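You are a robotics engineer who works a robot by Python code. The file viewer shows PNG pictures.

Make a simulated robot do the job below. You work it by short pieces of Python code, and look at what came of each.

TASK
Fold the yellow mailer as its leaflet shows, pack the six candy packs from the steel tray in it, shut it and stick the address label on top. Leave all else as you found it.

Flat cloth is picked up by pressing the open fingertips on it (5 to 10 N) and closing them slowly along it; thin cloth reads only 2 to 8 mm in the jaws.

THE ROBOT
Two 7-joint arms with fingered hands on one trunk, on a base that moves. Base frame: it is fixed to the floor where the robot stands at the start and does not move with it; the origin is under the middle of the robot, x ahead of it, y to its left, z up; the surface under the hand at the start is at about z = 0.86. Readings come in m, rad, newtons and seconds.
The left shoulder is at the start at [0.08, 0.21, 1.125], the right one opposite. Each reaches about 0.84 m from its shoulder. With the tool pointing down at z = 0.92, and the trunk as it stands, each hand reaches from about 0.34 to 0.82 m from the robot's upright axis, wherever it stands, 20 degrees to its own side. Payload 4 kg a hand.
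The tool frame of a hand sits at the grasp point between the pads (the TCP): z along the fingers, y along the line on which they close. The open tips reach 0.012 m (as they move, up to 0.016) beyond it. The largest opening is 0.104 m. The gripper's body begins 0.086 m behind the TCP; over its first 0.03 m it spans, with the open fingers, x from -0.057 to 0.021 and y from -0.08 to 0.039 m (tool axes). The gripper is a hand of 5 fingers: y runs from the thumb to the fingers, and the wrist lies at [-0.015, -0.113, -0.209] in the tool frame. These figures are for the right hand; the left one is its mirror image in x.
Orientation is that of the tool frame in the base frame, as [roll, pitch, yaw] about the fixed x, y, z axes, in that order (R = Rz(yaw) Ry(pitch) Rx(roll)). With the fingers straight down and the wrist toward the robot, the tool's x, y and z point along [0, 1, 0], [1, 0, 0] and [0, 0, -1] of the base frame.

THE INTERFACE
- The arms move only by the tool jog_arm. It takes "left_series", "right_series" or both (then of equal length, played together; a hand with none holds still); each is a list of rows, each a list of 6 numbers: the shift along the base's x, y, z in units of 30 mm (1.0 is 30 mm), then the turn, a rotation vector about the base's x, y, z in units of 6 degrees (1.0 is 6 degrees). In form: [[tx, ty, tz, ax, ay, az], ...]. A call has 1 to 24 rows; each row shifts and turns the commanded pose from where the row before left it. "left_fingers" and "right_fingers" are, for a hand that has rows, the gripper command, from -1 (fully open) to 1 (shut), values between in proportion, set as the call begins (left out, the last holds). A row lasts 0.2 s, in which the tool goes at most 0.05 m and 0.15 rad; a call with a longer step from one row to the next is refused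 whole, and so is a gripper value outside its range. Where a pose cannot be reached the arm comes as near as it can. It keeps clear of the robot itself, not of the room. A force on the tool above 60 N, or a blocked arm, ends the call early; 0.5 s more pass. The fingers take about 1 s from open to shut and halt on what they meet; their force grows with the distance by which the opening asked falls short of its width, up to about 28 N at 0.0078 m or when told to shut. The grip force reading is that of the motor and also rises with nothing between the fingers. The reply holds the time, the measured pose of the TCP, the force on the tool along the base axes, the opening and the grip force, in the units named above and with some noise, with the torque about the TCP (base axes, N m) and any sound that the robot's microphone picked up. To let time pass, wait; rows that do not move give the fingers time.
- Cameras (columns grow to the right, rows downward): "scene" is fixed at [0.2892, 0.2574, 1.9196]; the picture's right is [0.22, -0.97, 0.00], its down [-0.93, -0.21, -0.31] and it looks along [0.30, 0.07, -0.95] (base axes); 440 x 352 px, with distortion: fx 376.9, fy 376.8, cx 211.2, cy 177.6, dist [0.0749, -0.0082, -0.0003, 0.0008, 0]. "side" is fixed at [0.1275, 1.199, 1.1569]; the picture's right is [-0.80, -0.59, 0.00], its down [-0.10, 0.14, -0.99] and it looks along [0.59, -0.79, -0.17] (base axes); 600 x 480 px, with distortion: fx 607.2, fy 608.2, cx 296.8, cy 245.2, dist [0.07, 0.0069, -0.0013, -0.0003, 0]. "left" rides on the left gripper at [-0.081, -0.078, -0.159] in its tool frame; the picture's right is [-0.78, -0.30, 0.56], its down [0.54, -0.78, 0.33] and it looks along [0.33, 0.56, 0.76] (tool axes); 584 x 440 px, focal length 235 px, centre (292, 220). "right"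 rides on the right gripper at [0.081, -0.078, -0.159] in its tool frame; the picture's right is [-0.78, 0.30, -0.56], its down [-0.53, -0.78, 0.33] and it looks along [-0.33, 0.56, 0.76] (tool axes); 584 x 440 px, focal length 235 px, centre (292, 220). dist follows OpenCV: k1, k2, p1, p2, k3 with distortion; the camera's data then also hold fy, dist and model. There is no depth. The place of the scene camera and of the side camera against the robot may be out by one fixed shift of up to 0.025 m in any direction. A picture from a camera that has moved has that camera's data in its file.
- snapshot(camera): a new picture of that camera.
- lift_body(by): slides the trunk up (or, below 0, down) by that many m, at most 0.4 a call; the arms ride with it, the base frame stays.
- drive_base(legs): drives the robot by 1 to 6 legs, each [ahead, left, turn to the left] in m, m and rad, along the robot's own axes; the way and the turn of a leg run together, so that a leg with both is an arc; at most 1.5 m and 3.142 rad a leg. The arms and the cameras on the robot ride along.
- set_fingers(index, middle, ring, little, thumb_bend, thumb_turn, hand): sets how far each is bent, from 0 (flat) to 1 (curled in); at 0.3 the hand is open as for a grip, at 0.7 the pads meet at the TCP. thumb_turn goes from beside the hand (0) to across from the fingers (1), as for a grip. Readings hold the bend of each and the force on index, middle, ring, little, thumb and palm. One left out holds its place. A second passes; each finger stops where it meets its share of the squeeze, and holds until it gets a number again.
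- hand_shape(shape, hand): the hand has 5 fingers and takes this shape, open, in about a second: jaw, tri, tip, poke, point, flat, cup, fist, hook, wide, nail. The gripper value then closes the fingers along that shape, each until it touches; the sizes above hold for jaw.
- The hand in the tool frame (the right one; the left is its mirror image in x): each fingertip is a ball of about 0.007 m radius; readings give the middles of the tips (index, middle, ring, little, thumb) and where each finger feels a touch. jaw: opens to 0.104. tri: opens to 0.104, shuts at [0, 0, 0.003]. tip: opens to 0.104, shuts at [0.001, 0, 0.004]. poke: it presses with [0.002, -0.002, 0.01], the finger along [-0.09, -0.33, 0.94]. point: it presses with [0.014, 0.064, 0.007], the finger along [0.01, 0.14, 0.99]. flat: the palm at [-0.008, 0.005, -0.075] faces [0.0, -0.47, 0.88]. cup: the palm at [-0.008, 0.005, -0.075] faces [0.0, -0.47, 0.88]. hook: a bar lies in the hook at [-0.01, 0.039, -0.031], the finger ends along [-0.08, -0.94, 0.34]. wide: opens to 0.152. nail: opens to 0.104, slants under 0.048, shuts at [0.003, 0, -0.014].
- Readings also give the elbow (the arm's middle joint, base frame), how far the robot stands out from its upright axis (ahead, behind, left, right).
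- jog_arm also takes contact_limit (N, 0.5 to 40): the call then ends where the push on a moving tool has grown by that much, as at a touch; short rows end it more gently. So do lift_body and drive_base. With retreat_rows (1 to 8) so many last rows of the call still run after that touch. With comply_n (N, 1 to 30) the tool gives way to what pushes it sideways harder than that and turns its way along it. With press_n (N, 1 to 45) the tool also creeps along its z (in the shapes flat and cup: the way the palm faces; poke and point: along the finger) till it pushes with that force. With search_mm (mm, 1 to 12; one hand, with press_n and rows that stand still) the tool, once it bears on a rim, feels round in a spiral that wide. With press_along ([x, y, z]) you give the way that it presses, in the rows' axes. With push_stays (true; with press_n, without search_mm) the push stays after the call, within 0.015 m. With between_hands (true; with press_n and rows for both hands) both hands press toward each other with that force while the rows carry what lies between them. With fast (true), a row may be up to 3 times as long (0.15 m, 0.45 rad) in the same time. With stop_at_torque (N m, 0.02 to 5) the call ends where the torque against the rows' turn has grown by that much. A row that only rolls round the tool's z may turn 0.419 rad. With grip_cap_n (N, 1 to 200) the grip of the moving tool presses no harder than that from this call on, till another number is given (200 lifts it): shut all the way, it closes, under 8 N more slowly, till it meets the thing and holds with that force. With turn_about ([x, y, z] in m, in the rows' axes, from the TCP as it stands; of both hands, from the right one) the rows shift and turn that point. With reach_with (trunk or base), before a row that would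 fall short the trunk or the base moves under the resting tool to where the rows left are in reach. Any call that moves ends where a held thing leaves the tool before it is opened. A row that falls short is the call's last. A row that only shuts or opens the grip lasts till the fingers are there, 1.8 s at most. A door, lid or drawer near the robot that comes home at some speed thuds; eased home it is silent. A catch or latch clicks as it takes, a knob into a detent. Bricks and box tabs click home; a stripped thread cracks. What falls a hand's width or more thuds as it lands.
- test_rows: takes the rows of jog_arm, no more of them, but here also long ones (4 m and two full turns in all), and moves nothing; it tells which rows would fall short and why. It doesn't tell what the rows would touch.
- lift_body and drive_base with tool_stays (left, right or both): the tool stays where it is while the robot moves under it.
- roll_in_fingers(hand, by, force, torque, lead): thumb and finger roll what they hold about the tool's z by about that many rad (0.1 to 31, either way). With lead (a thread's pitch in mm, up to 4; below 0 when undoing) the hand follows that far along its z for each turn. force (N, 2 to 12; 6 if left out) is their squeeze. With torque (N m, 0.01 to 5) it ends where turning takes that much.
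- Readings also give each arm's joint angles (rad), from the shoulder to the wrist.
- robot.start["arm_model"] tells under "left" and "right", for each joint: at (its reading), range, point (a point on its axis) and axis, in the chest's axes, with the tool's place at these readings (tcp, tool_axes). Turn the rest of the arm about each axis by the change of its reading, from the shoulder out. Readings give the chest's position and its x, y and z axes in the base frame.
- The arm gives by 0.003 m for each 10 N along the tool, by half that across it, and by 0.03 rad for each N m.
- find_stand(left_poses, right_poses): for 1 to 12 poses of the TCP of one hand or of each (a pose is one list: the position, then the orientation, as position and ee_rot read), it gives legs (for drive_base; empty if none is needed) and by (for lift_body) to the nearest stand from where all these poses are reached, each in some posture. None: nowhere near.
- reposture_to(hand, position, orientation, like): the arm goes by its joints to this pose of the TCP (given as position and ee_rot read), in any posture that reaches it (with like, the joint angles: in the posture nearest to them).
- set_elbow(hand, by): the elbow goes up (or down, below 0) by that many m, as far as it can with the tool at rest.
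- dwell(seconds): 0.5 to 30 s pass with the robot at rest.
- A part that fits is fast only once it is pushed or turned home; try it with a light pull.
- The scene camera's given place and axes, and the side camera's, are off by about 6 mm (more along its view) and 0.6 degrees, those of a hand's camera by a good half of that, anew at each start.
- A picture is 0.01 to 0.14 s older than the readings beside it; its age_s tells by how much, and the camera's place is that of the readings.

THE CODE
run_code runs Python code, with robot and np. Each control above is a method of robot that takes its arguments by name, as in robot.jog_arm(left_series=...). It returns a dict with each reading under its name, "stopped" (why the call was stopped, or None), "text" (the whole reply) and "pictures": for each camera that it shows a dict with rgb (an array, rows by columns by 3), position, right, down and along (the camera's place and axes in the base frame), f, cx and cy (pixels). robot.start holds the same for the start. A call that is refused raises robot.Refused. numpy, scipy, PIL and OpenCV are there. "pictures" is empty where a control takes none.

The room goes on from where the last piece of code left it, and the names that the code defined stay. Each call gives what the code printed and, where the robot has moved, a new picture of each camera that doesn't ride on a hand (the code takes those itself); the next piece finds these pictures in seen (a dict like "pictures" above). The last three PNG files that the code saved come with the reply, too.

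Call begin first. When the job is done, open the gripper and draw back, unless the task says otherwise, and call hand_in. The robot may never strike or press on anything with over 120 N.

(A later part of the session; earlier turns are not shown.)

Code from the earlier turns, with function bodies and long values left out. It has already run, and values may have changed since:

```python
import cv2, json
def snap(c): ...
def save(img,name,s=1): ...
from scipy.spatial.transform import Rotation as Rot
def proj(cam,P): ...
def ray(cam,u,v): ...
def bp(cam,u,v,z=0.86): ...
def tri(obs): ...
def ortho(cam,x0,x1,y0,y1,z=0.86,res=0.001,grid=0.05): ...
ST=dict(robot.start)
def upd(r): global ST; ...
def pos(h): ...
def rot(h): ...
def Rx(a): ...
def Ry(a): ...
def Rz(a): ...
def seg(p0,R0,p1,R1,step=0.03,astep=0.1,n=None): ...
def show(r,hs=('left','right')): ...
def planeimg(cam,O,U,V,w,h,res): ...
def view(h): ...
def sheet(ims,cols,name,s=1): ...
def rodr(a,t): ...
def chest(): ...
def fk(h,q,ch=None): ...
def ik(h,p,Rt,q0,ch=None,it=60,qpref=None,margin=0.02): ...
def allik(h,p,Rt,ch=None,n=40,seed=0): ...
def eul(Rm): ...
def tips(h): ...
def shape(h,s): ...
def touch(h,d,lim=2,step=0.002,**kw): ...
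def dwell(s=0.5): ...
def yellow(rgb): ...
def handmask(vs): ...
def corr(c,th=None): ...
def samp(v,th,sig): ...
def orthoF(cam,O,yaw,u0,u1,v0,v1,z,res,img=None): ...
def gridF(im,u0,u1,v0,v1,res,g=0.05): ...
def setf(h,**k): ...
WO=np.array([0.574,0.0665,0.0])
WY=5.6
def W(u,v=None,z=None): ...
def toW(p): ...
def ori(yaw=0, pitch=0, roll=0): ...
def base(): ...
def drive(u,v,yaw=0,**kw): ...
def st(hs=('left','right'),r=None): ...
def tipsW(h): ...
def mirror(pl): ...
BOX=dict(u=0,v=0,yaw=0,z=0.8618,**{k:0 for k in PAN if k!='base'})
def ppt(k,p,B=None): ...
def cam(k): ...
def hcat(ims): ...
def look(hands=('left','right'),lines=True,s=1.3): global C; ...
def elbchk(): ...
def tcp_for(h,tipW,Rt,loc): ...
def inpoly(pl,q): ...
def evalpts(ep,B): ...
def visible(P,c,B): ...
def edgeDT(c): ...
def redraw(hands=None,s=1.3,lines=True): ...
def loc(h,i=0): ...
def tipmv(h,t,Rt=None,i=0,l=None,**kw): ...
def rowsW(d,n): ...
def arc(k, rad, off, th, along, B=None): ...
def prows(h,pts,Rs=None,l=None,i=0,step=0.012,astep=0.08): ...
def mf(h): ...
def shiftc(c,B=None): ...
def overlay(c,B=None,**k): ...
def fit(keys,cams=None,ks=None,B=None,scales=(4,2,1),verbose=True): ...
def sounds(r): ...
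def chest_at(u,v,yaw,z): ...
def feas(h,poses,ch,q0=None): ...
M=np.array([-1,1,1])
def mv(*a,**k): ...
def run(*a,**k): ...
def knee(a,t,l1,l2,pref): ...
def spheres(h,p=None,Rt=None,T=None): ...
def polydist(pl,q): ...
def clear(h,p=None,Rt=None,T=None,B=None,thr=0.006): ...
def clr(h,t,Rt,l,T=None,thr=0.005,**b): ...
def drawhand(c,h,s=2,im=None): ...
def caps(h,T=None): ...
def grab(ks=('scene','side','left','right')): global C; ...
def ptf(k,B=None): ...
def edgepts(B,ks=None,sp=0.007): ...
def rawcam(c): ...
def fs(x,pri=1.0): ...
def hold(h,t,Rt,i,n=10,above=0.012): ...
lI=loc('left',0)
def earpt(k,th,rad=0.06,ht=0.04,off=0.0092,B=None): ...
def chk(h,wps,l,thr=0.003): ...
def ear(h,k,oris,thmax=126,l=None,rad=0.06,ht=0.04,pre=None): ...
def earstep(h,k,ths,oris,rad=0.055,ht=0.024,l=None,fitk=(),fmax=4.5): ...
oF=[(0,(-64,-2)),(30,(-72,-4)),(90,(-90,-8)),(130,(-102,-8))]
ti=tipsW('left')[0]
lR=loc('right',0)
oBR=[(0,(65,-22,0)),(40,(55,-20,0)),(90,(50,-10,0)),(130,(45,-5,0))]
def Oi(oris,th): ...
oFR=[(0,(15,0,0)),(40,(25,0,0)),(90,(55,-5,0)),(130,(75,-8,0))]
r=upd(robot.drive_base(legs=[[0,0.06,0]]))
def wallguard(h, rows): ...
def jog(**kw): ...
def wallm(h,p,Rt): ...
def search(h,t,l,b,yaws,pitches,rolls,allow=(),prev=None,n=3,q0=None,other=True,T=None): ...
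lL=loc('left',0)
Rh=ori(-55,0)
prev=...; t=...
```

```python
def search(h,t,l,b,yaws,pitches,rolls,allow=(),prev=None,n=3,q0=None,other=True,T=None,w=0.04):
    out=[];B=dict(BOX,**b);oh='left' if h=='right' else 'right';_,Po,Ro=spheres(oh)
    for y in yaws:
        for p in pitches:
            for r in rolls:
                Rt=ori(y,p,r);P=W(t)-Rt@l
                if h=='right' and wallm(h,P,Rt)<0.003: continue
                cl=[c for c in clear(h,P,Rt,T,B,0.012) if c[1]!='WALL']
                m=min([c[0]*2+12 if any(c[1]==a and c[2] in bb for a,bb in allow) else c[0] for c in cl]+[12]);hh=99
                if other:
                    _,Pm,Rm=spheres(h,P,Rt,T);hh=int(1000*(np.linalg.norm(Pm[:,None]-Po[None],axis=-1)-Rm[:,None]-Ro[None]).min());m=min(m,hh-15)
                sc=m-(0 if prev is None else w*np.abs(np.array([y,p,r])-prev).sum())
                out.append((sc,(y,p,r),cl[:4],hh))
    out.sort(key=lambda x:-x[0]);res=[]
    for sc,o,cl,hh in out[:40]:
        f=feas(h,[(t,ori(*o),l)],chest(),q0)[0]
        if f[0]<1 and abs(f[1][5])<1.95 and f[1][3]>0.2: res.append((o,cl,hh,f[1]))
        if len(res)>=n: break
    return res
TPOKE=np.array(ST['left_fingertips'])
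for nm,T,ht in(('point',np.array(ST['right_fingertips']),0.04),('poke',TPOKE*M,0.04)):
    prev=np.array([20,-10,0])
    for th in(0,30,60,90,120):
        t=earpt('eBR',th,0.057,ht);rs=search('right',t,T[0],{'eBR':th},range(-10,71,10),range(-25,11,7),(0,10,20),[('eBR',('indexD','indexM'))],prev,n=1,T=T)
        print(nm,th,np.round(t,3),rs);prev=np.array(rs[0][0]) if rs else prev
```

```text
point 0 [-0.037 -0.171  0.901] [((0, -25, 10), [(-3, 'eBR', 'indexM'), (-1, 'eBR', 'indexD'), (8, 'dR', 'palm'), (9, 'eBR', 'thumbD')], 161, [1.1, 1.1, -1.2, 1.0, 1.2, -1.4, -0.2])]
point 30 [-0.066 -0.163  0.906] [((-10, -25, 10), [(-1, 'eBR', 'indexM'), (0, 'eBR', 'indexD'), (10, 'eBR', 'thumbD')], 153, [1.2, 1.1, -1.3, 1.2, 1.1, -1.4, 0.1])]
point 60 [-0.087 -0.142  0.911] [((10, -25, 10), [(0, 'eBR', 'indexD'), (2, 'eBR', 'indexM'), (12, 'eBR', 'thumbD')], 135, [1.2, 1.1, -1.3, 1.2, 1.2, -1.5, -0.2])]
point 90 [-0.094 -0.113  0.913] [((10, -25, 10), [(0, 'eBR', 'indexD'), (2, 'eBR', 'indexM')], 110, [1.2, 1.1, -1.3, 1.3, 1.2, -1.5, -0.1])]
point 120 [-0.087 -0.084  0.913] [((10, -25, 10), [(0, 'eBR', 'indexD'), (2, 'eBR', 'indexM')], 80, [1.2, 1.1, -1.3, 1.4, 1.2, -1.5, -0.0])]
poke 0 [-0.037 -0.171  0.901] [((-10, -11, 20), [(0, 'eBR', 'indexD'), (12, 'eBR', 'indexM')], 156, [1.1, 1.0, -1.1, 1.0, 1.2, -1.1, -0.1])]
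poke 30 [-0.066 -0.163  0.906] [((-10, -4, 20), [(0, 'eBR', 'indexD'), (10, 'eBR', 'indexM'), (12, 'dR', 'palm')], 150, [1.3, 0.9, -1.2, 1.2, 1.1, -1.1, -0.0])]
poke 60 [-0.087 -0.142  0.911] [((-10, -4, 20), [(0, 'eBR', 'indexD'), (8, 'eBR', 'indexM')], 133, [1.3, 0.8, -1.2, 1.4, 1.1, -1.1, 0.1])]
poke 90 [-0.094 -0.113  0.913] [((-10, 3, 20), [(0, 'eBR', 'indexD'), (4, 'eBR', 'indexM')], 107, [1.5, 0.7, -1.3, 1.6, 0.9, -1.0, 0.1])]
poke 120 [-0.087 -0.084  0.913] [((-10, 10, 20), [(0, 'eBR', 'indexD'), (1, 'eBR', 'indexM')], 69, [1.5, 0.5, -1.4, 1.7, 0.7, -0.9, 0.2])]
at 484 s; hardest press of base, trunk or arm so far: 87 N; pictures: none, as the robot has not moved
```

```python
shape('right','poke');dwell(1);lR=loc('right',0);print(ST['right_fingertips'])
oBR=[(0,(-8,-11,20)),(30,(-5,-5,20)),(90,(5,0,20)),(130,(15,3,20))]
s0=earpt('eBR',0,0.057,0.038,off=0.02)
wps=[(s0+[-0.04,-0.03,0.10],Oi(oBR,0),{}),(s0+[-0.005,-0.035,0.05],Oi(oBR,0),{}),(s0+[-0.004,-0.032,0.0],Oi(oBR,0),{}),(s0,Oi(oBR,0),{})]
chk('right',wps+[(earpt('eBR',th,0.057,0.036),Oi(oBR,th),{'eBR':th}) for th in(30,60,90,122)],lR,0.006)
print([round(wallm('right',W(t)-ori(*o)@lR,ori(*o)),3) for t,o,_ in wps])
```

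```text
[[0.0037, -0.0104, -0.0006], [-0.0089, -0.0042, -0.0467], [-0.0255, -0.0067, -0.0546], [-0.0371, -0.0076, -0.061], [0.0167, 0.0081, -0.0379]]
{} [-0.067 -0.202  0.997] (-8.0, -11.0, 20.0) [(21, 'WALL', 'wrist')] IK 0.0 [1.1, 1.1, -1.1, 1.0, 1.3, -1.3, -0.1] [-0.43, -0.22, 1.14]
{} [-0.032 -0.207  0.947] (-8.0, -11.0, 20.0) [(16, 'WALL', 'wrist')] IK 0.1 [1.0, 1.1, -1.1, 0.8, 1.3, -1.2, -0.2] [-0.39, -0.21, 1.14]
{} [-0.031 -0.204  0.897] (-8.0, -11.0, 20.0) [(19, 'WALL', 'wrist')] IK 0.1 [1.0, 1.1, -1.1, 0.7, 1.3, -1.1, -0.3] [-0.39, -0.19, 1.12]
{} [-0.027 -0.172  0.897] (-8.0, -11.0, 20.0) [(5, 'dR', 'thumbP')] IK 0.1 [1.0, 1.0, -1.1, 0.8, 1.3, -1.1, -0.2] [-0.39, -0.19, 1.11]
{'eBR': 30} [-0.066 -0.163  0.902] (-5.0, -5.0, 20.0) [(0, 'eBR', 'indexD'), (6, 'eBR', 'thumbM')] IK 0.0 [1.2, 0.9, -1.2, 1.1, 1.2, -1.1, -0.1] [-0.45, -0.19, 1.08]
{'eBR': 60} [-0.087 -0.142  0.907] (0.0, -2.5, 20.0) [(0, 'eBR', 'indexD')] IK 0.0 [1.3, 0.9, -1.2, 1.3, 1.2, -1.1, -0.2] [-0.48, -0.19, 1.07]
{'eBR': 90} [-0.095 -0.113  0.909] (5.0, 0.0, 20.0) [(-7, 'dR', 'middleP'), (-6, 'dR', 'middleM'), (-1, 'eBR', 'indexM'), (0, 'eBR', 'indexD'), (2, 'eBR', 'thumbD'), (3, 'eBR', 'indexP')] IK 0.0 [1.3, 0.8, -1.2, 1.3, 1.2, -1.1, -0.2] [-0.49, -0.18, 1.06]
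{'eBR': 122} [-0.087 -0.082  0.909] (13.0, 2.4, 20.0) [(-12, 'dR', 'ringP'), (-11, 'dR', 'littleP'), (-10, 'eBR', 'indexM'), (-10, 'lid', 'middleP'), (-9, 'dR', 'littleM'), (-8, 'dR', 'ringM'), (-8, 'lid', 'middleM'), (-7, 'eBR', 'indexD'), (-4, 'lid', 'ringP'), (-3, 'B', 'ringP'), (-3, 'dR', 'middleP'), (-3, 'lid', 'ringM'), (-1, 'B', 'ringM'), (0, 'dR', 'middleM'), (1, 'B', 'middleP'), (1, 'eBR', 'ringM'), (1, 'eBR', 'ringP'), (2, 'B', 'middleM'), (2, 'eBR', 'indexP'), (2, 'eBR', 'thumbD'), (3, 'eBR', 'middleM'), (5, 'eBR', 'middleD')] IK 0.0 [1.2, 0.8, -1.2, 1.3, 1.3, -1.1, -0.3] [-0.47, -0.18, 1.06]
[np.float64(-0.032), np.float64(-0.037), np.float64(-0.034), np.float64(-0.002)]
at 487 s; hardest press of base, trunk or arm so far: 87 N; pictures: scene, side
```

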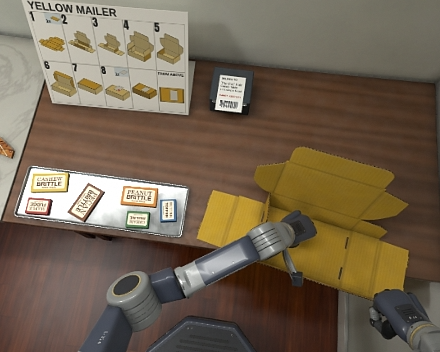

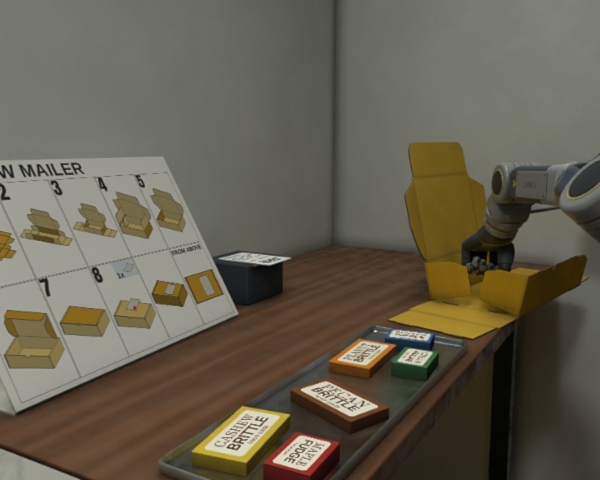

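```python
jog(left_series=rowsW([0,0,0.012],3)+rowsW([0,0,0.11],6))
tipmv('left',[-0.10,0.30,1.02],ori(-40,0));tipmv('left',[-0.02,0.58,1.02],ori(-10,0))
TV=[cam('left')]
tipmv('left',[0.0,0.74,1.02],ori(0,0));TV.append(cam('left'))
tipmv('left',[-0.02,0.50,1.04],ori(20,0));TV.append(cam('left'))
def top(c,u0,u1,v0,v1,z,res=0.0005,g=0.05):
    return gridF(np.clip(orthoF(shiftc(c),WO,WY,u0,u1,v0,v1,z,res)*1.2,0,255).astype(np.uint8),u0,u1,v0,v1,res,g)
save(np.concatenate([top(c,-0.17,0.06,0.28,0.88,0.878) for c in TV[:2]],0),'t.png')
save(hcat([cv2.resize(c['rgb'],None,fx=1.3,fy=1.3) for c in TV[:2]]),'b.png')
```

```text
at 499 s; hardest press of base, trunk or arm so far: 87 N; pictures: scene, side, t.png, b.png
```

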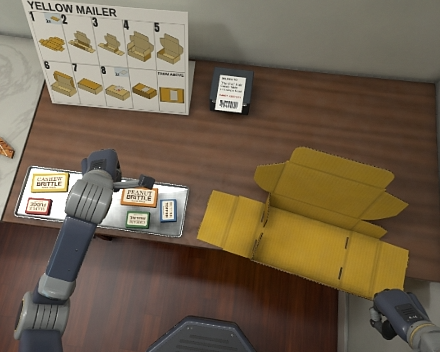

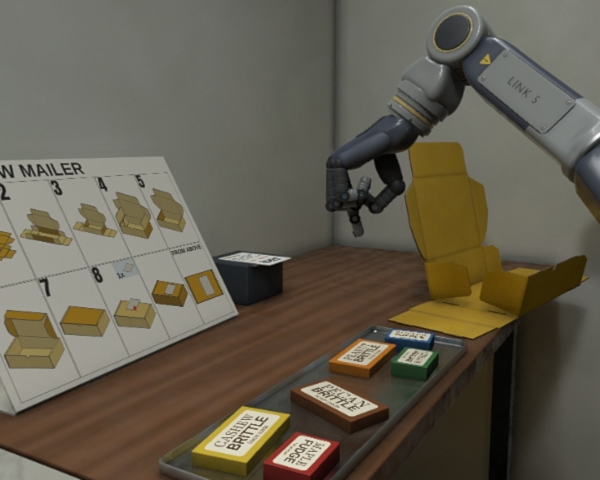

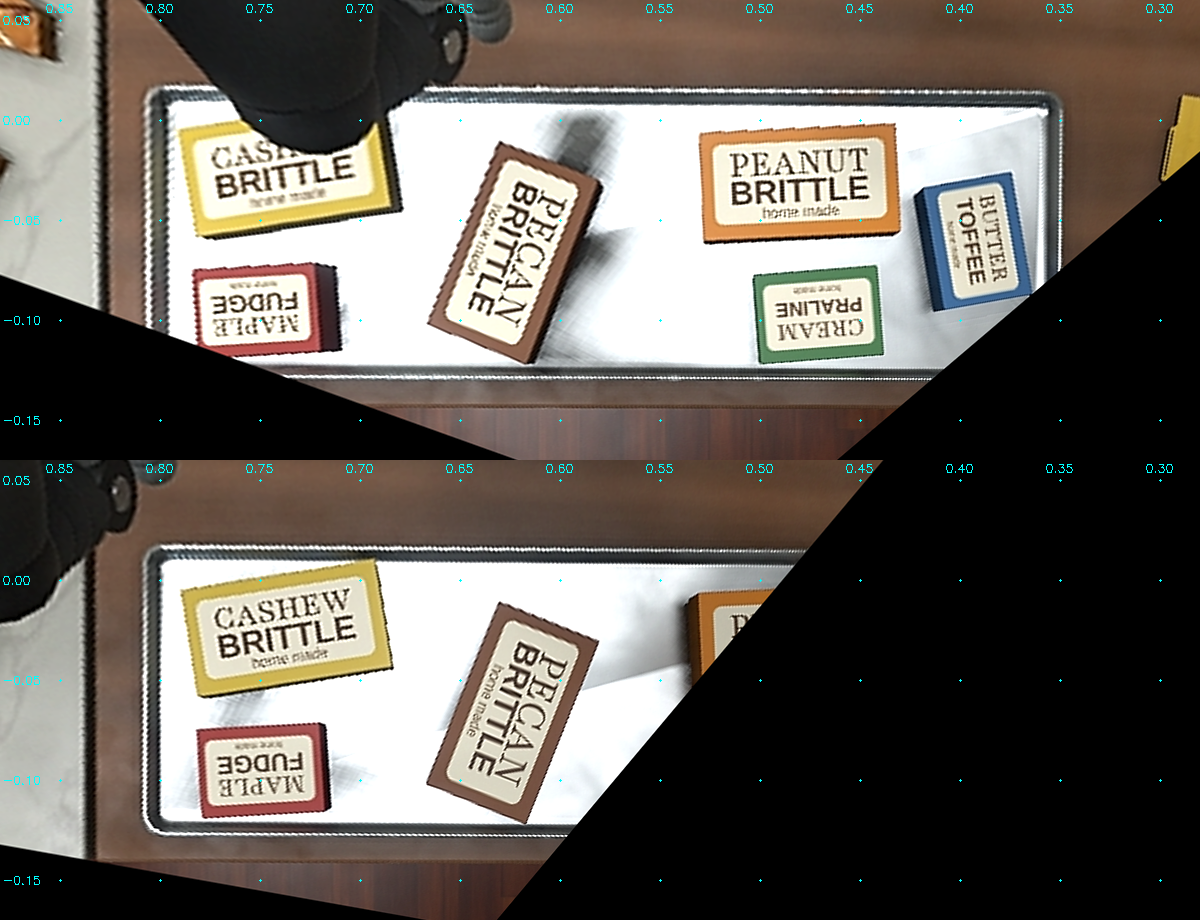

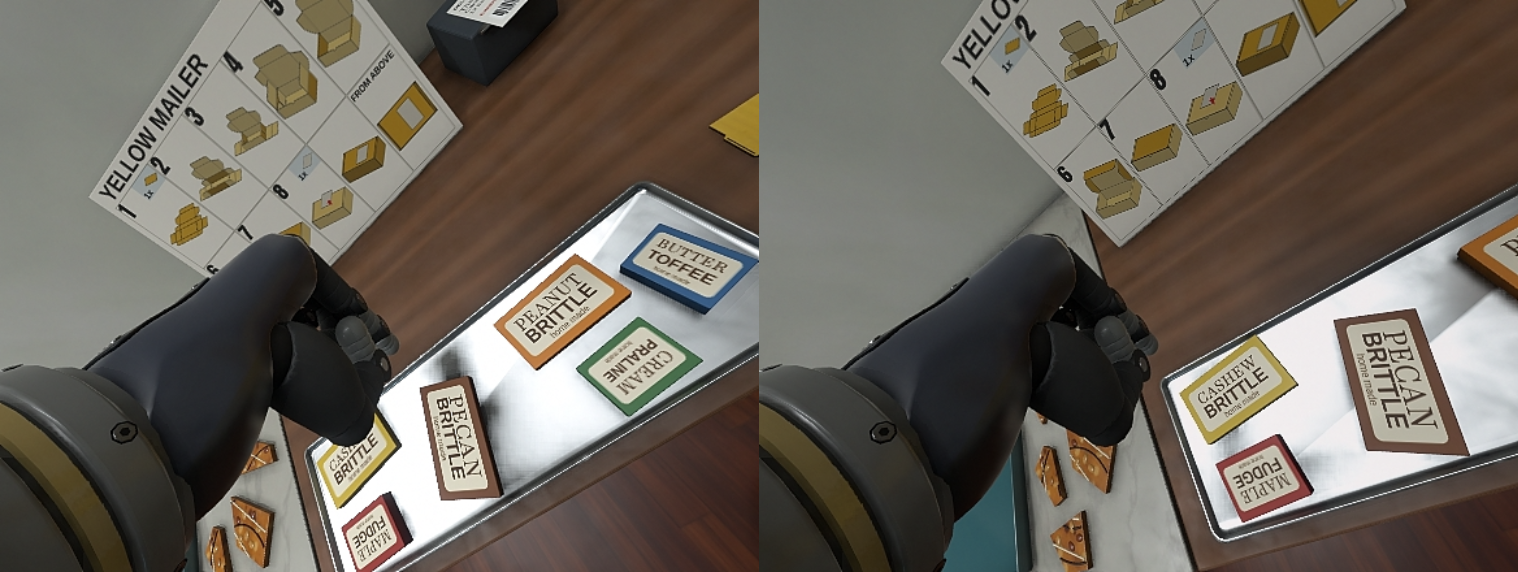

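```python
def gv(w): return float(np.clip(1-2*w/0.104,-1,1))
def grip(h,w,n=5,**kw):
    return jog(**{h+'_series':[[0]*6]*n,h+'_fingers':gv(w) if w>0 else 1.0},**kw)
tipmv('left',[-0.08,0.33,1.02],ori(-40,0))
shape('right','jaw');grip('right',0.04);print(ST['right_fingertips'],ST['right_gripper_width'])
grab();fit(['eFL','eBL','u','v','yaw','B','F'],scales=(6,3,1))
def movebox(h,u,v,yaw,al=-0.03,cap=10,depth=0.022,lift=0.0,release=True,up=0.08):
    g=ppt('F',[-0.151+depth,al]);lean=90-BOX['F'];R0=ori(BOX['yaw'],lean);ax=toW(W(g)-R0[:,2]*0.06)
    mv(h,W(ax+[0,0,0.03]),R0,quiet=True);mv(h,W(ax),R0,quiet=True);print(clear(h,W(g),R0,thr=0.008))
    mv(h,W(g),R0,step=0.008,quiet=True)
    grip(h,0,n=6,grip_cap_n=cap);print('grip',ST[h+'_gripper_width'],ST[h+'_finger forces'],mf(h))
    b=dict(BOX,u=u,v=v,yaw=yaw);g2=ppt('F',[-0.151+depth,al],b)+[0,0,lift]
    mv(h,pos(h)+W(g2)-W(g),ori(yaw,lean),step=0.006,astep=0.025,quiet=True);print(mf(h))
    BOX.update(u=u,v=v,yaw=yaw)
    if release:
        grip(h,0.035,n=4);mv(h,pos(h)-rot(h)[:,2]*up,step=0.012,quiet=True)
movebox('right',-0.10,0.055,3)
grab();fit(['eFL','eBL','u','v','yaw','B','F'],scales=(8,4,2,1));redraw();st()
```

```text
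[[0.0058, 0.0274, 0.0045], [-0.0109, 0.0262, 0.0022], [-0.0273, 0.0268, 0.001], [-0.0429, 0.0296, -0.0122], [0.0001, -0.028, 0.0031]] 0.0406
{'eFL': 99.2, 'eBL': 98.5, 'u': -0.1012, 'v': 0.0198, 'yaw': -10.2, 'B': 79.5, 'F': 81.0} med px 0.56
[]
grip 0.0 [5.1, 3.7, 0.0, 0.7, 9.4, 0.0] [0.26 0.23 0.2 ]
[ 0.11 -0.18  0.45]
{'eFL': 98.9, 'eBL': 99.5, 'u': -0.1035, 'v': 0.0331, 'yaw': -13.5, 'B': 80.4, 'F': 84.1} med px 0.63
  left tcpW [-0.0759  0.3325  1.0219] F [ 0.5 -0.2  0.8] ff [0.0, 0.0, 0.1, 0.0, 0.0, 0.0] w 0.0 elbW [-0.35  0.57  1.06] q [ 0.53  0.8  -0.88  1.69  0.78 -1.49 -0.08]
  right tcpW [-0.2001  0.0186  0.9927] F [ 0.5 -0.   0.7] ff [0.0, 0.0, 0.1, 0.0, 0.1, 0.0] w 0.033 elbW [-0.52 -0.25  1.15] q [ 1.5   1.13 -1.93  2.33  0.39 -1.11  0.96]
at 521 s; hardest press of base, trunk or arm so far: 87 N; pictures: scene, side, a.png, b.png
```

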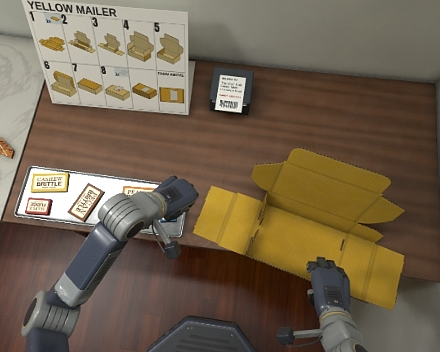

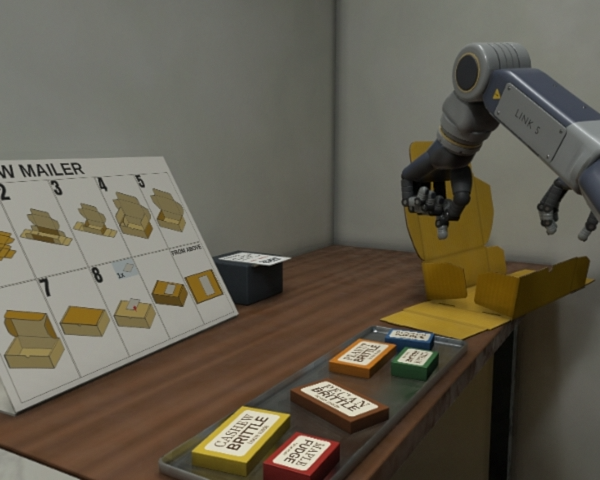

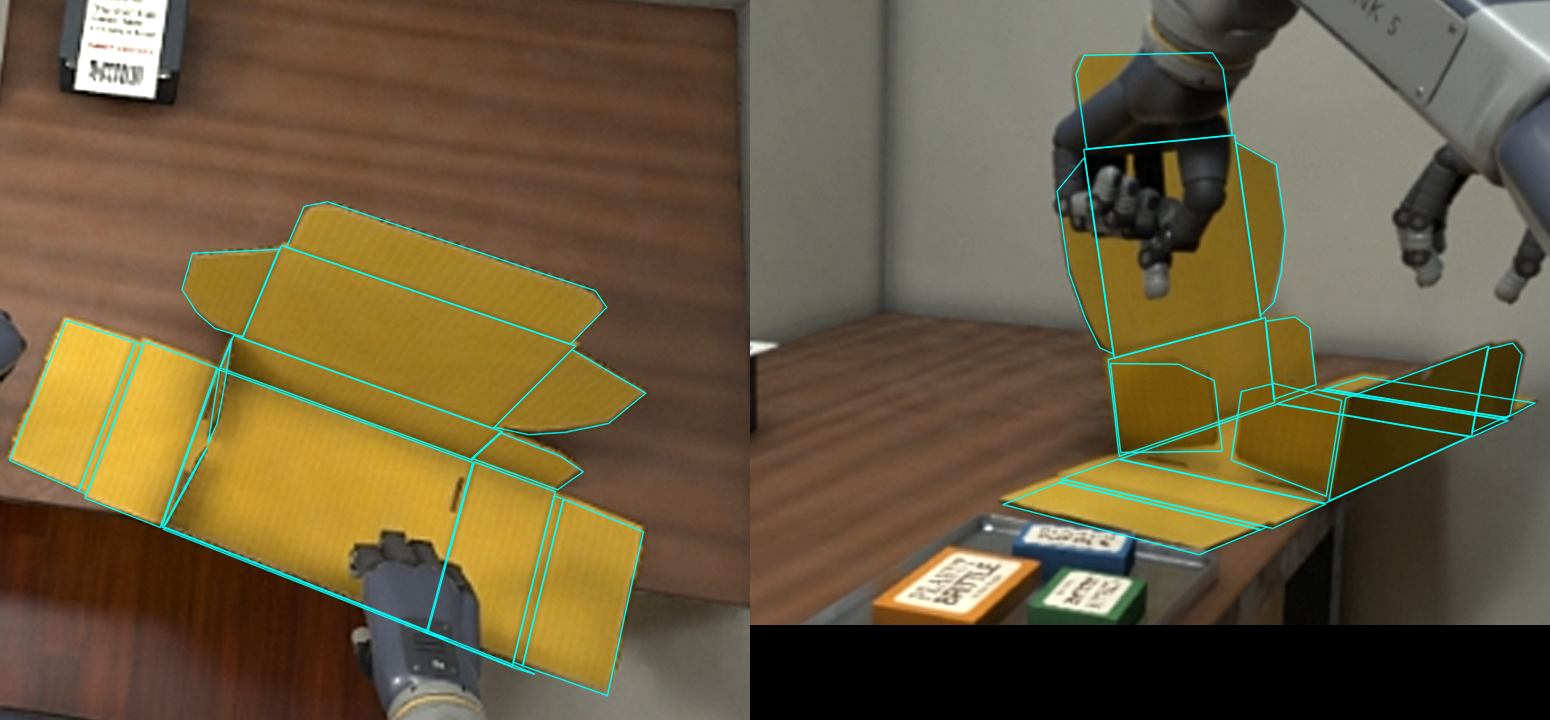

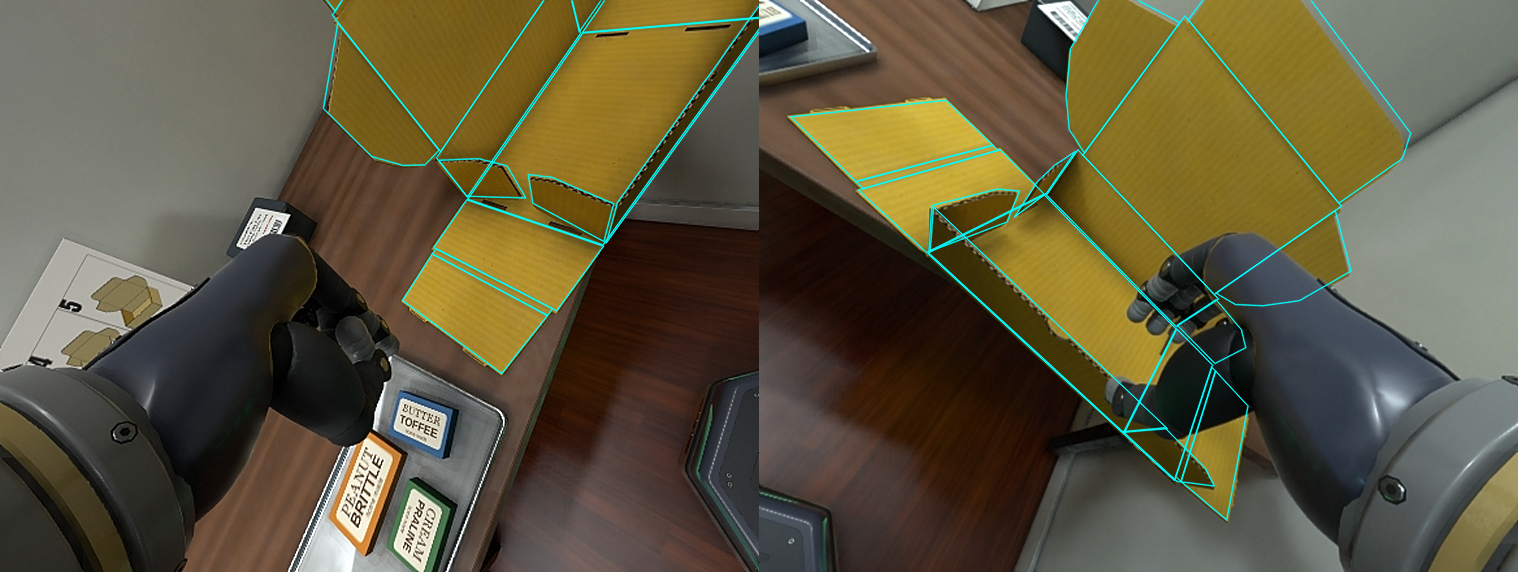

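```python
def pinchF(h,al=-0.03,cap=10,depth=0.022):
    g=ppt('F',[-0.151+depth,al]);lean=90-BOX['F'];R0=ori(BOX['yaw'],lean);ax=toW(W(g)-R0[:,2]*0.06)
    mv(h,W(ax+[0,0,0.02]),R0,quiet=True);mv(h,W(ax),R0,quiet=True)
    mv(h,W(g),R0,step=0.008,quiet=True)
    grip(h,0,n=6,grip_cap_n=cap);print('grip',ST[h+'_gripper_width'],ST[h+'_finger forces'],mf(h));return g
g=pinchF('right')
grab();fit(['u','v','yaw','B','F'],scales=(6,3,1));g=ppt('F',[-0.129,-0.03])
lL=loc('left',0);pl=ppt('base',[0.076+0.016,0.235])
tipmv('left',[pl[0],pl[1],0.93],ori(-25,0));tipmv('left',[pl[0],pl[1],0.877]);r=touch('left',[0,0,-0.016],lim=1.5);print(r['stopped'],tipsW('left')[0])
b=dict(BOX,u=-0.10,v=0.052,yaw=3);g2=ppt('F',[-0.129,-0.03],b);pl2=ppt('base',[0.0755+0.006,0.235],b)
dl=pl2-tipsW('left')[0];dl[2]=0;n=20
rr=seg(pos('right'),rot('right'),pos('right')+W(g2)-W(g),ori(3,90-BOX['F']),n=n)
r=jog(right_series=rr,left_series=rowsW(dl,n));print(r['stopped']);st()
BOX.update(u=-0.10,v=0.052,yaw=3);grab();fit(['u','v','yaw','B','F'],scales=(8,4,2,1));redraw()
```

```text
grip 0.0 [5.2, 1.7, 1.8, 0.9, 9.7, 0.1] [0.08 0.24 0.88]
{'u': -0.1086, 'v': 0.0313, 'yaw': -15.0, 'B': 81.0, 'F': 80.8} med px 0.63
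stopped in row 6 (left hand): the force on the tool changed by as much as was asked; the commanded pose now lies on the row's line, as far along as the tool got [0.0397698  0.23537573 0.8691682 ]
None
  left tcpW [-0.0297  0.2927  0.872 ] F [0.2 0.9 1.5] ff [0.6, 0.0, 0.0, 0.0, 0.0, 0.0] w 0.0 elbW [-0.37  0.52  1.02] q [ 0.35  0.61 -0.93  1.33  0.39 -1.07  0.14]
  right tcpW [-0.1806  0.0158  0.9121] F [-0.1  0.   0.7] ff [5.7, 0.7, 0.3, 2.0, 8.9, 0.0] w 0.0 elbW [-0.51 -0.24  1.15] q [ 1.45  1.1  -2.17  2.1   0.12 -0.89  1.14]
{'u': -0.1035, 'v': 0.0496, 'yaw': 2.1, 'B': 82.8, 'F': 85.8} med px 0.8
at 536 s; hardest press of base, trunk or arm so far: 87 N; pictures: scene, side, a.png, b.png
```

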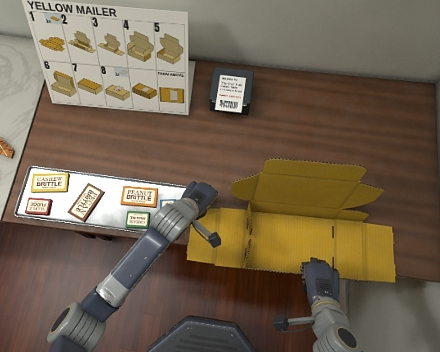

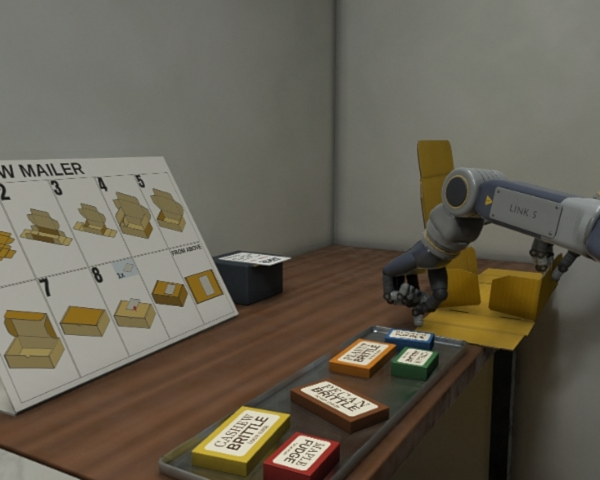

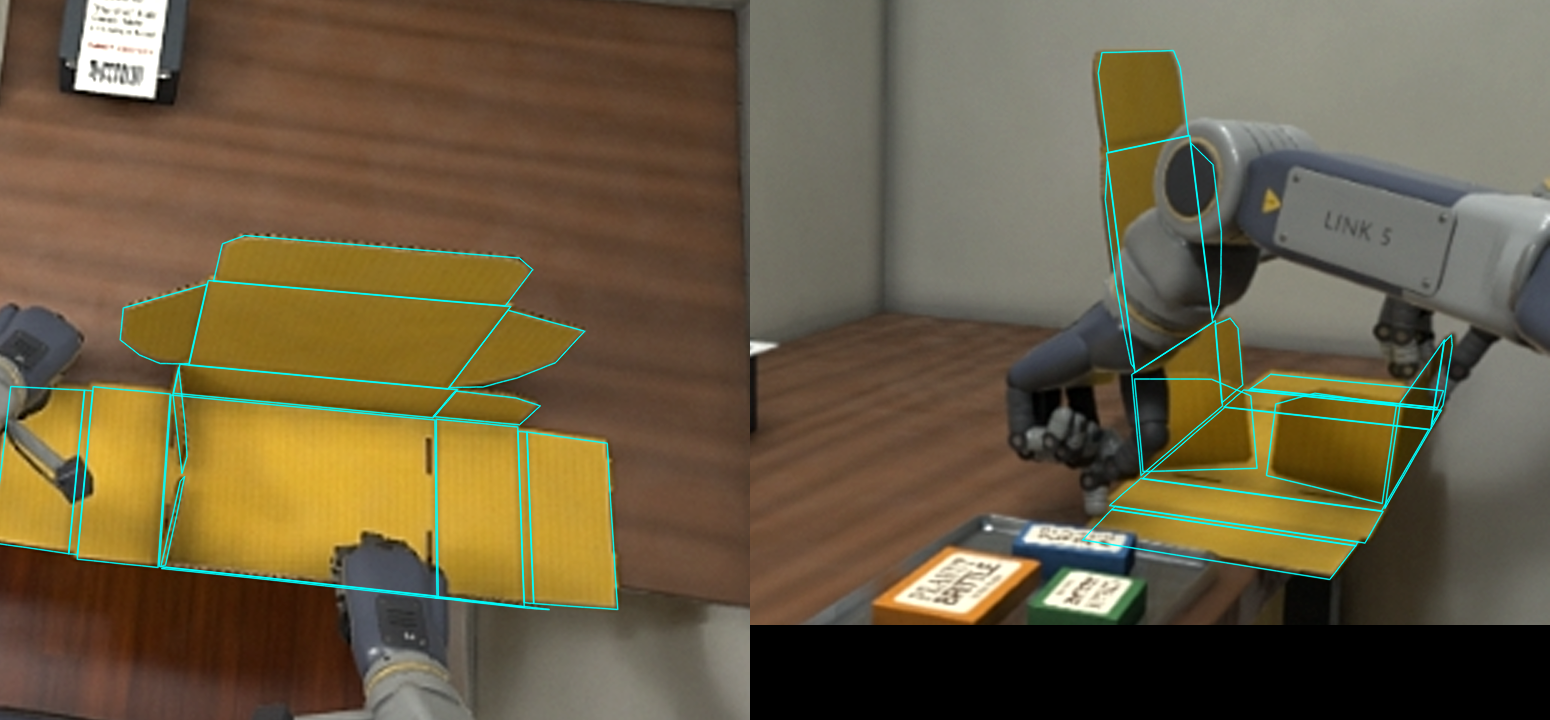

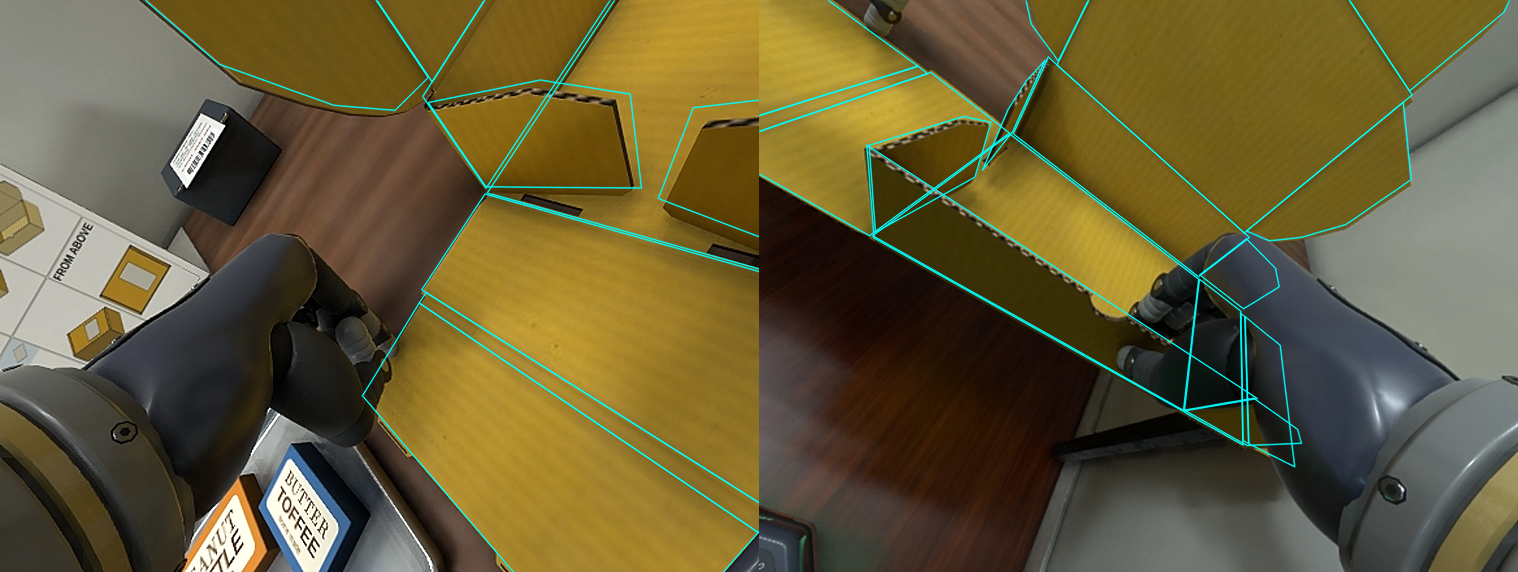

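```python
grip('right',0.035,n=4);mv('right',pos('right')-rot('right')[:,2]*0.07,step=0.012,quiet=True)
jog(left_series=rowsW([0.006,0,0],1)+rowsW([0,0,0.13],7))
tipmv('right',[-0.16,-0.12,1.0],ori(10,0));
shape('right','jaw');shape('right','poke');dwell(1.2);lR=loc('right',0);print(ST['right_fingertips'])
grab();fit(['u','v','yaw','B','F','eFL','eBL'],scales=(6,3,1))
t=ppt('base',[0.005,0.025,0.0088]);Rh=ori(-50,0);print(clr('left',t,Rh,lL,thr=0.015))
tipmv('left',[t[0]-0.01,0.24,1.0],Rh);tipmv('left',t+[0,0,0.12],Rh)
hold('left',t,Rh,0,n=8)
prev=np.array([0,-8,15])
for th,of in((0,0.02),(0,0.0092),(30,0.0092),(60,0.0092),(90,0.0092),(118,0.0092)):
    t=earpt('eBR',th,0.057,0.036,of);rs=search('right',t,lR,{'eBR':th},range(-20,71,10),range(-18,19,6),(0,10,20,30),[('eBR',('indexD','indexM'))],prev,n=1)
    print(th,np.round(t,3),rs);prev=np.array(rs[0][0]) if rs else prev
prev=np.array([10,10,15])
for th,of in((0,0.02),(0,0.0092),(30,0.0092),(60,0.0092),(90,0.0092),(118,0.0092)):
    t=earpt('eFR',th,0.057,0.036,of);rs=search('right',t,lR,{'eFR':th,'eBR':92},range(-20,71,10),range(-12,37,6),(0,10,20,30),[('eFR',('indexD','indexM'))],prev,n=1)
    print(th,np.round(t,3),rs);prev=np.array(rs[0][0]) if rs else prev
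```

```text
[[0.0023, 0.0013, 0.0024], [-0.0083, -0.0041, -0.0466], [-0.0254, -0.0065, -0.0557], [-0.0376, -0.0084, -0.0609], [0.0061, -0.0031, -0.0405]]
{'u': -0.1052, 'v': 0.0497, 'yaw': 2.4, 'B': 82.9, 'F': 85.8, 'eFL': 98.5, 'eBL': 101.4} med px 0.71
[(-1, 'base', 'indexD'), (3, 'table', 'indexD'), (14, 'B', 'littleP')]
hold left [1.9, 0.5, 7.8] [-0.1011  0.0767  0.8707]
0 [ 0.007 -0.122  0.897] [((0, -18, 20), [(11, 'eBR', 'indexD'), (12, 'dR', 'thumbP')], 159, [0.7, 1.3, -1.8, 0.5, 2.1, -1.0, -0.3])]
0 [-0.004 -0.122  0.898] [((10, -18, 20), [(0, 'eBR', 'indexD'), (12, 'eBR', 'thumbD')], 163, [0.7, 1.3, -1.8, 0.4, 2.1, -1.1, -0.5])]
30 [-0.034 -0.121  0.902] [((-10, -18, 20), [(0, 'eBR', 'indexD')], 151, [1.0, 1.4, -1.9, 1.0, 1.9, -0.8, 0.0])]
60 [-0.059 -0.105  0.905] [((-10, -12, 20), [(0, 'eBR', 'indexD'), (12, 'eBR', 'indexM')], 132, [1.1, 1.4, -1.9, 1.2, 1.8, -0.7, 0.2])]
90 [-0.073 -0.079  0.906] [((-10, -12, 20), [(0, 'eBR', 'indexD'), (6, 'eBR', 'indexM')], 106, [1.1, 1.4, -2.0, 1.4, 1.7, -0.6, 0.4])]
118 [-0.073 -0.051  0.906] [((-10, 12, 20), [(0, 'eBR', 'indexD'), (3, 'eBR', 'indexM')], 62, [1.4, 1.0, -1.9, 1.7, 0.5, -0.5, 1.0])]
0 [-0.201 -0.13   0.898] [((10, 30, 10), [(6, 'eFR', 'indexM'), (8, 'eFR', 'indexD')], 193, [1.7, 1.4, -2.5, 1.7, 1.1, 0.5, 0.2])]
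0 [-0.19  -0.13   0.899] [((-10, 36, 20), [(0, 'eFR', 'indexD'), (0, 'eFR', 'indexM')], 152, [1.8, 1.2, -2.5, 1.8, -1.5, -0.6, 2.9])]
30 [-0.161 -0.127  0.901] [((-10, 36, 20), [(0, 'eFR', 'indexD'), (3, 'eFR', 'indexM')], 132, [1.8, 1.1, -2.4, 1.7, -1.4, -0.5, 2.8])]
60 [-0.137 -0.109  0.903] [((0, 36, 20), [(0, 'eFR', 'indexD'), (4, 'eFR', 'indexM')], 134, [1.8, 1.0, -2.3, 1.7, 1.2, 0.3, 0.1])]
90 [-0.125 -0.081  0.904] [((30, 36, 20), [(0, 'eFR', 'indexD'), (5, 'eFR', 'indexM')], 122, [1.7, 0.8, -1.7, 1.3, 2.2, -0.8, -1.3])]
118 [-0.127 -0.053  0.903] [((60, 30, 10), [(0, 'eFR', 'indexD'), (1, 'eFR', 'indexM')], 85, [1.3, 1.0, -1.6, 1.1, 2.3, -1.2, -1.6])]
at 557 s; hardest press of base, trunk or arm so far: 87 N; pictures: scene, side
```

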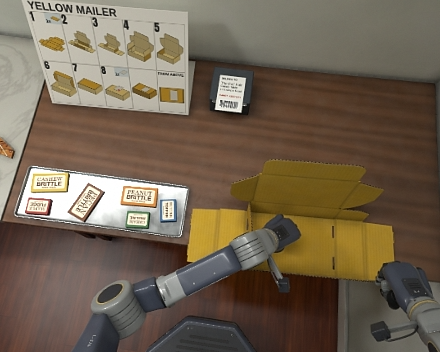

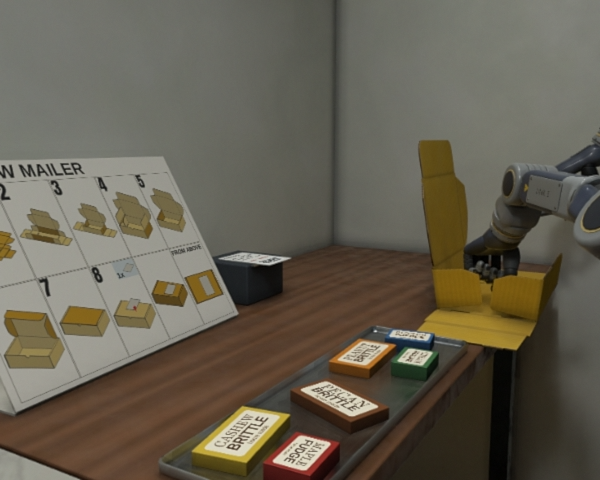

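```python
r=upd(robot.set_elbow(hand='right',by=-0.1));st(('right',))
oBR=[(0,(-3,-15,18)),(30,(-8,-15,20)),(60,(-10,-12,22)),(90,(-10,-6,24)),(122,(-10,10,24))]
s0=earpt('eBR',0,0.057,0.036,off=0.02)
wps=[(s0+[-0.04,-0.03,0.10],(-3,-12,10),{}),(s0+[-0.005,-0.033,0.05],(-3,-12,12),{}),(s0+[-0.004,-0.03,0.0],(-3,-12,12),{}),(s0,Oi(oBR,0),{})]
chk('right',wps,lR,0.006);print([round(wallm('right',W(t)-ori(*o)@lR,ori(*o)),3) for t,o,_ in wps])
run('right',prows('right',[w[0] for w in wps],[ori(*w[1]) for w in wps],lR,step=0.015));st(('right',))
ok=earstep('right','eBR',[0,20,40,60,80,100,118],oBR,rad=0.057,ht=0.035,fmax=2.5)
redraw()
```

```text
right tcpW [-0.1818 -0.1283  1.0044] F [ 0.4 -0.3  0.2] ff [0.0, 0.0, 0.0, 0.0, 0.0, 0.1] w 0.0 elbW [-0.57 -0.26  1.24] q [ 1.68  1.42 -1.72  1.95  1.29 -0.84  0.14]
{} [-0.033 -0.152  0.997] (-3, -12, 10) [] IK 0.0 [1.1, 1.4, -1.6, 1.2, 1.6, -1.1, 0.1] [-0.4, -0.25, 1.24]
{} [ 0.002 -0.155  0.947] (-3, -12, 12) [] IK 0.0 [0.9, 1.3, -1.6, 0.9, 1.6, -1.0, -0.0] [-0.37, -0.22, 1.21]
{} [ 0.003 -0.152  0.897] (-3, -12, 12) [] IK 0.1 [0.9, 1.3, -1.6, 0.8, 1.6, -0.9, -0.1] [-0.36, -0.21, 1.18]
{} [ 0.007 -0.122  0.897] (-3.0, -15.0, 18.0) [] IK 0.0 [0.8, 1.2, -1.6, 0.7, 1.7, -1.0, -0.1] [-0.35, -0.2, 1.18]
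[np.float64(0.05), np.float64(0.039), np.float64(0.042), np.float64(0.048)]
  >> hardest press of base, trunk or arm so far: 87 N
  >> stops so far: 2
  right tcpW [ 0.0057 -0.1264  0.8978] F [-0.8  0.4  0.2] ff [0.0, 0.0, 0.0, 0.0, 0.0, 0.0] w 0.0 elbW [-0.35 -0.2   1.18] q [ 0.85  1.24 -1.54  0.73  1.7  -0.99 -0.13]
  >> hardest press of base, trunk or arm so far: 87 N
  >> stops so far: 2
0 [-0.21 -0.05 -0.08] [0.5, 0.0, 0.1, 0.0, 0.0, 0.0] {'eBR': 10.6, 'B': 84.0, 'u': -0.1043, 'v': 0.0476, 'yaw': 2.6} med px 0.81
  >> hardest press of base, trunk or arm so far: 87 N
  >> stops so far: 2
20 [ 0.85 -0.18 -0.58] [1.0, 0.0, 0.1, 0.0, 0.1, 0.0] {'eBR': 24.3, 'B': 91.2, 'u': -0.1044, 'v': 0.0489, 'yaw': 2.7} med px 0.75
  >> hardest press of base, trunk or arm so far: 87 N
  >> stops so far: 2
40 [ 0.49 -0.64 -0.11] [0.8, 0.1, 0.0, 0.0, 0.1, 0.0] {'eBR': 41.6, 'B': 91.6, 'u': -0.1051, 'v': 0.0489, 'yaw': 2.3} med px 0.81
  >> hardest press of base, trunk or arm so far: 87 N
  >> stops so far: 2
60 [ 0.91 -0.35 -0.04] [0.8, 0.0, 0.1, 0.1, 0.1, 0.0] {'eBR': 62.7, 'B': 91.7, 'u': -0.1051, 'v': 0.0498, 'yaw': 2.3} med px 0.8
  >> hardest press of base, trunk or arm so far: 87 N
  >> stops so far: 2
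80 [ 0.72 -0.88 -0.07] [0.6, 0.1, 0.0, 0.1, 0.0, 0.1] {'eBR': 79.9, 'B': 91.9, 'u': -0.1068, 'v': 0.0505, 'yaw': 2.3} med px 0.88
  >> hardest press of base, trunk or arm so far: 87 N
  >> stops so far: 2
100 [-0.53 -0.76  0.21] [0.5, 0.0, 0.1, 0.1, 0.0, 0.1] {'eBR': 99.3, 'B': 90.7, 'u': -0.1067, 'v': 0.0504, 'yaw': 2.3} med px 0.86
  >> hardest press of base, trunk or arm so far: 87 N
  >> stops so far: 2
118 [ 0.12 -0.86  0.09] [0.7, 0.0, 0.0, 0.0, 0.1, 0.0] {'eBR': 115.0, 'B': 90.4, 'u': -0.1069, 'v': 0.0502, 'yaw': 2.2} med px 0.79
at 576 s; hardest press of base, trunk or arm so far: 87 N; pictures: scene, side, a.png, b.png
```

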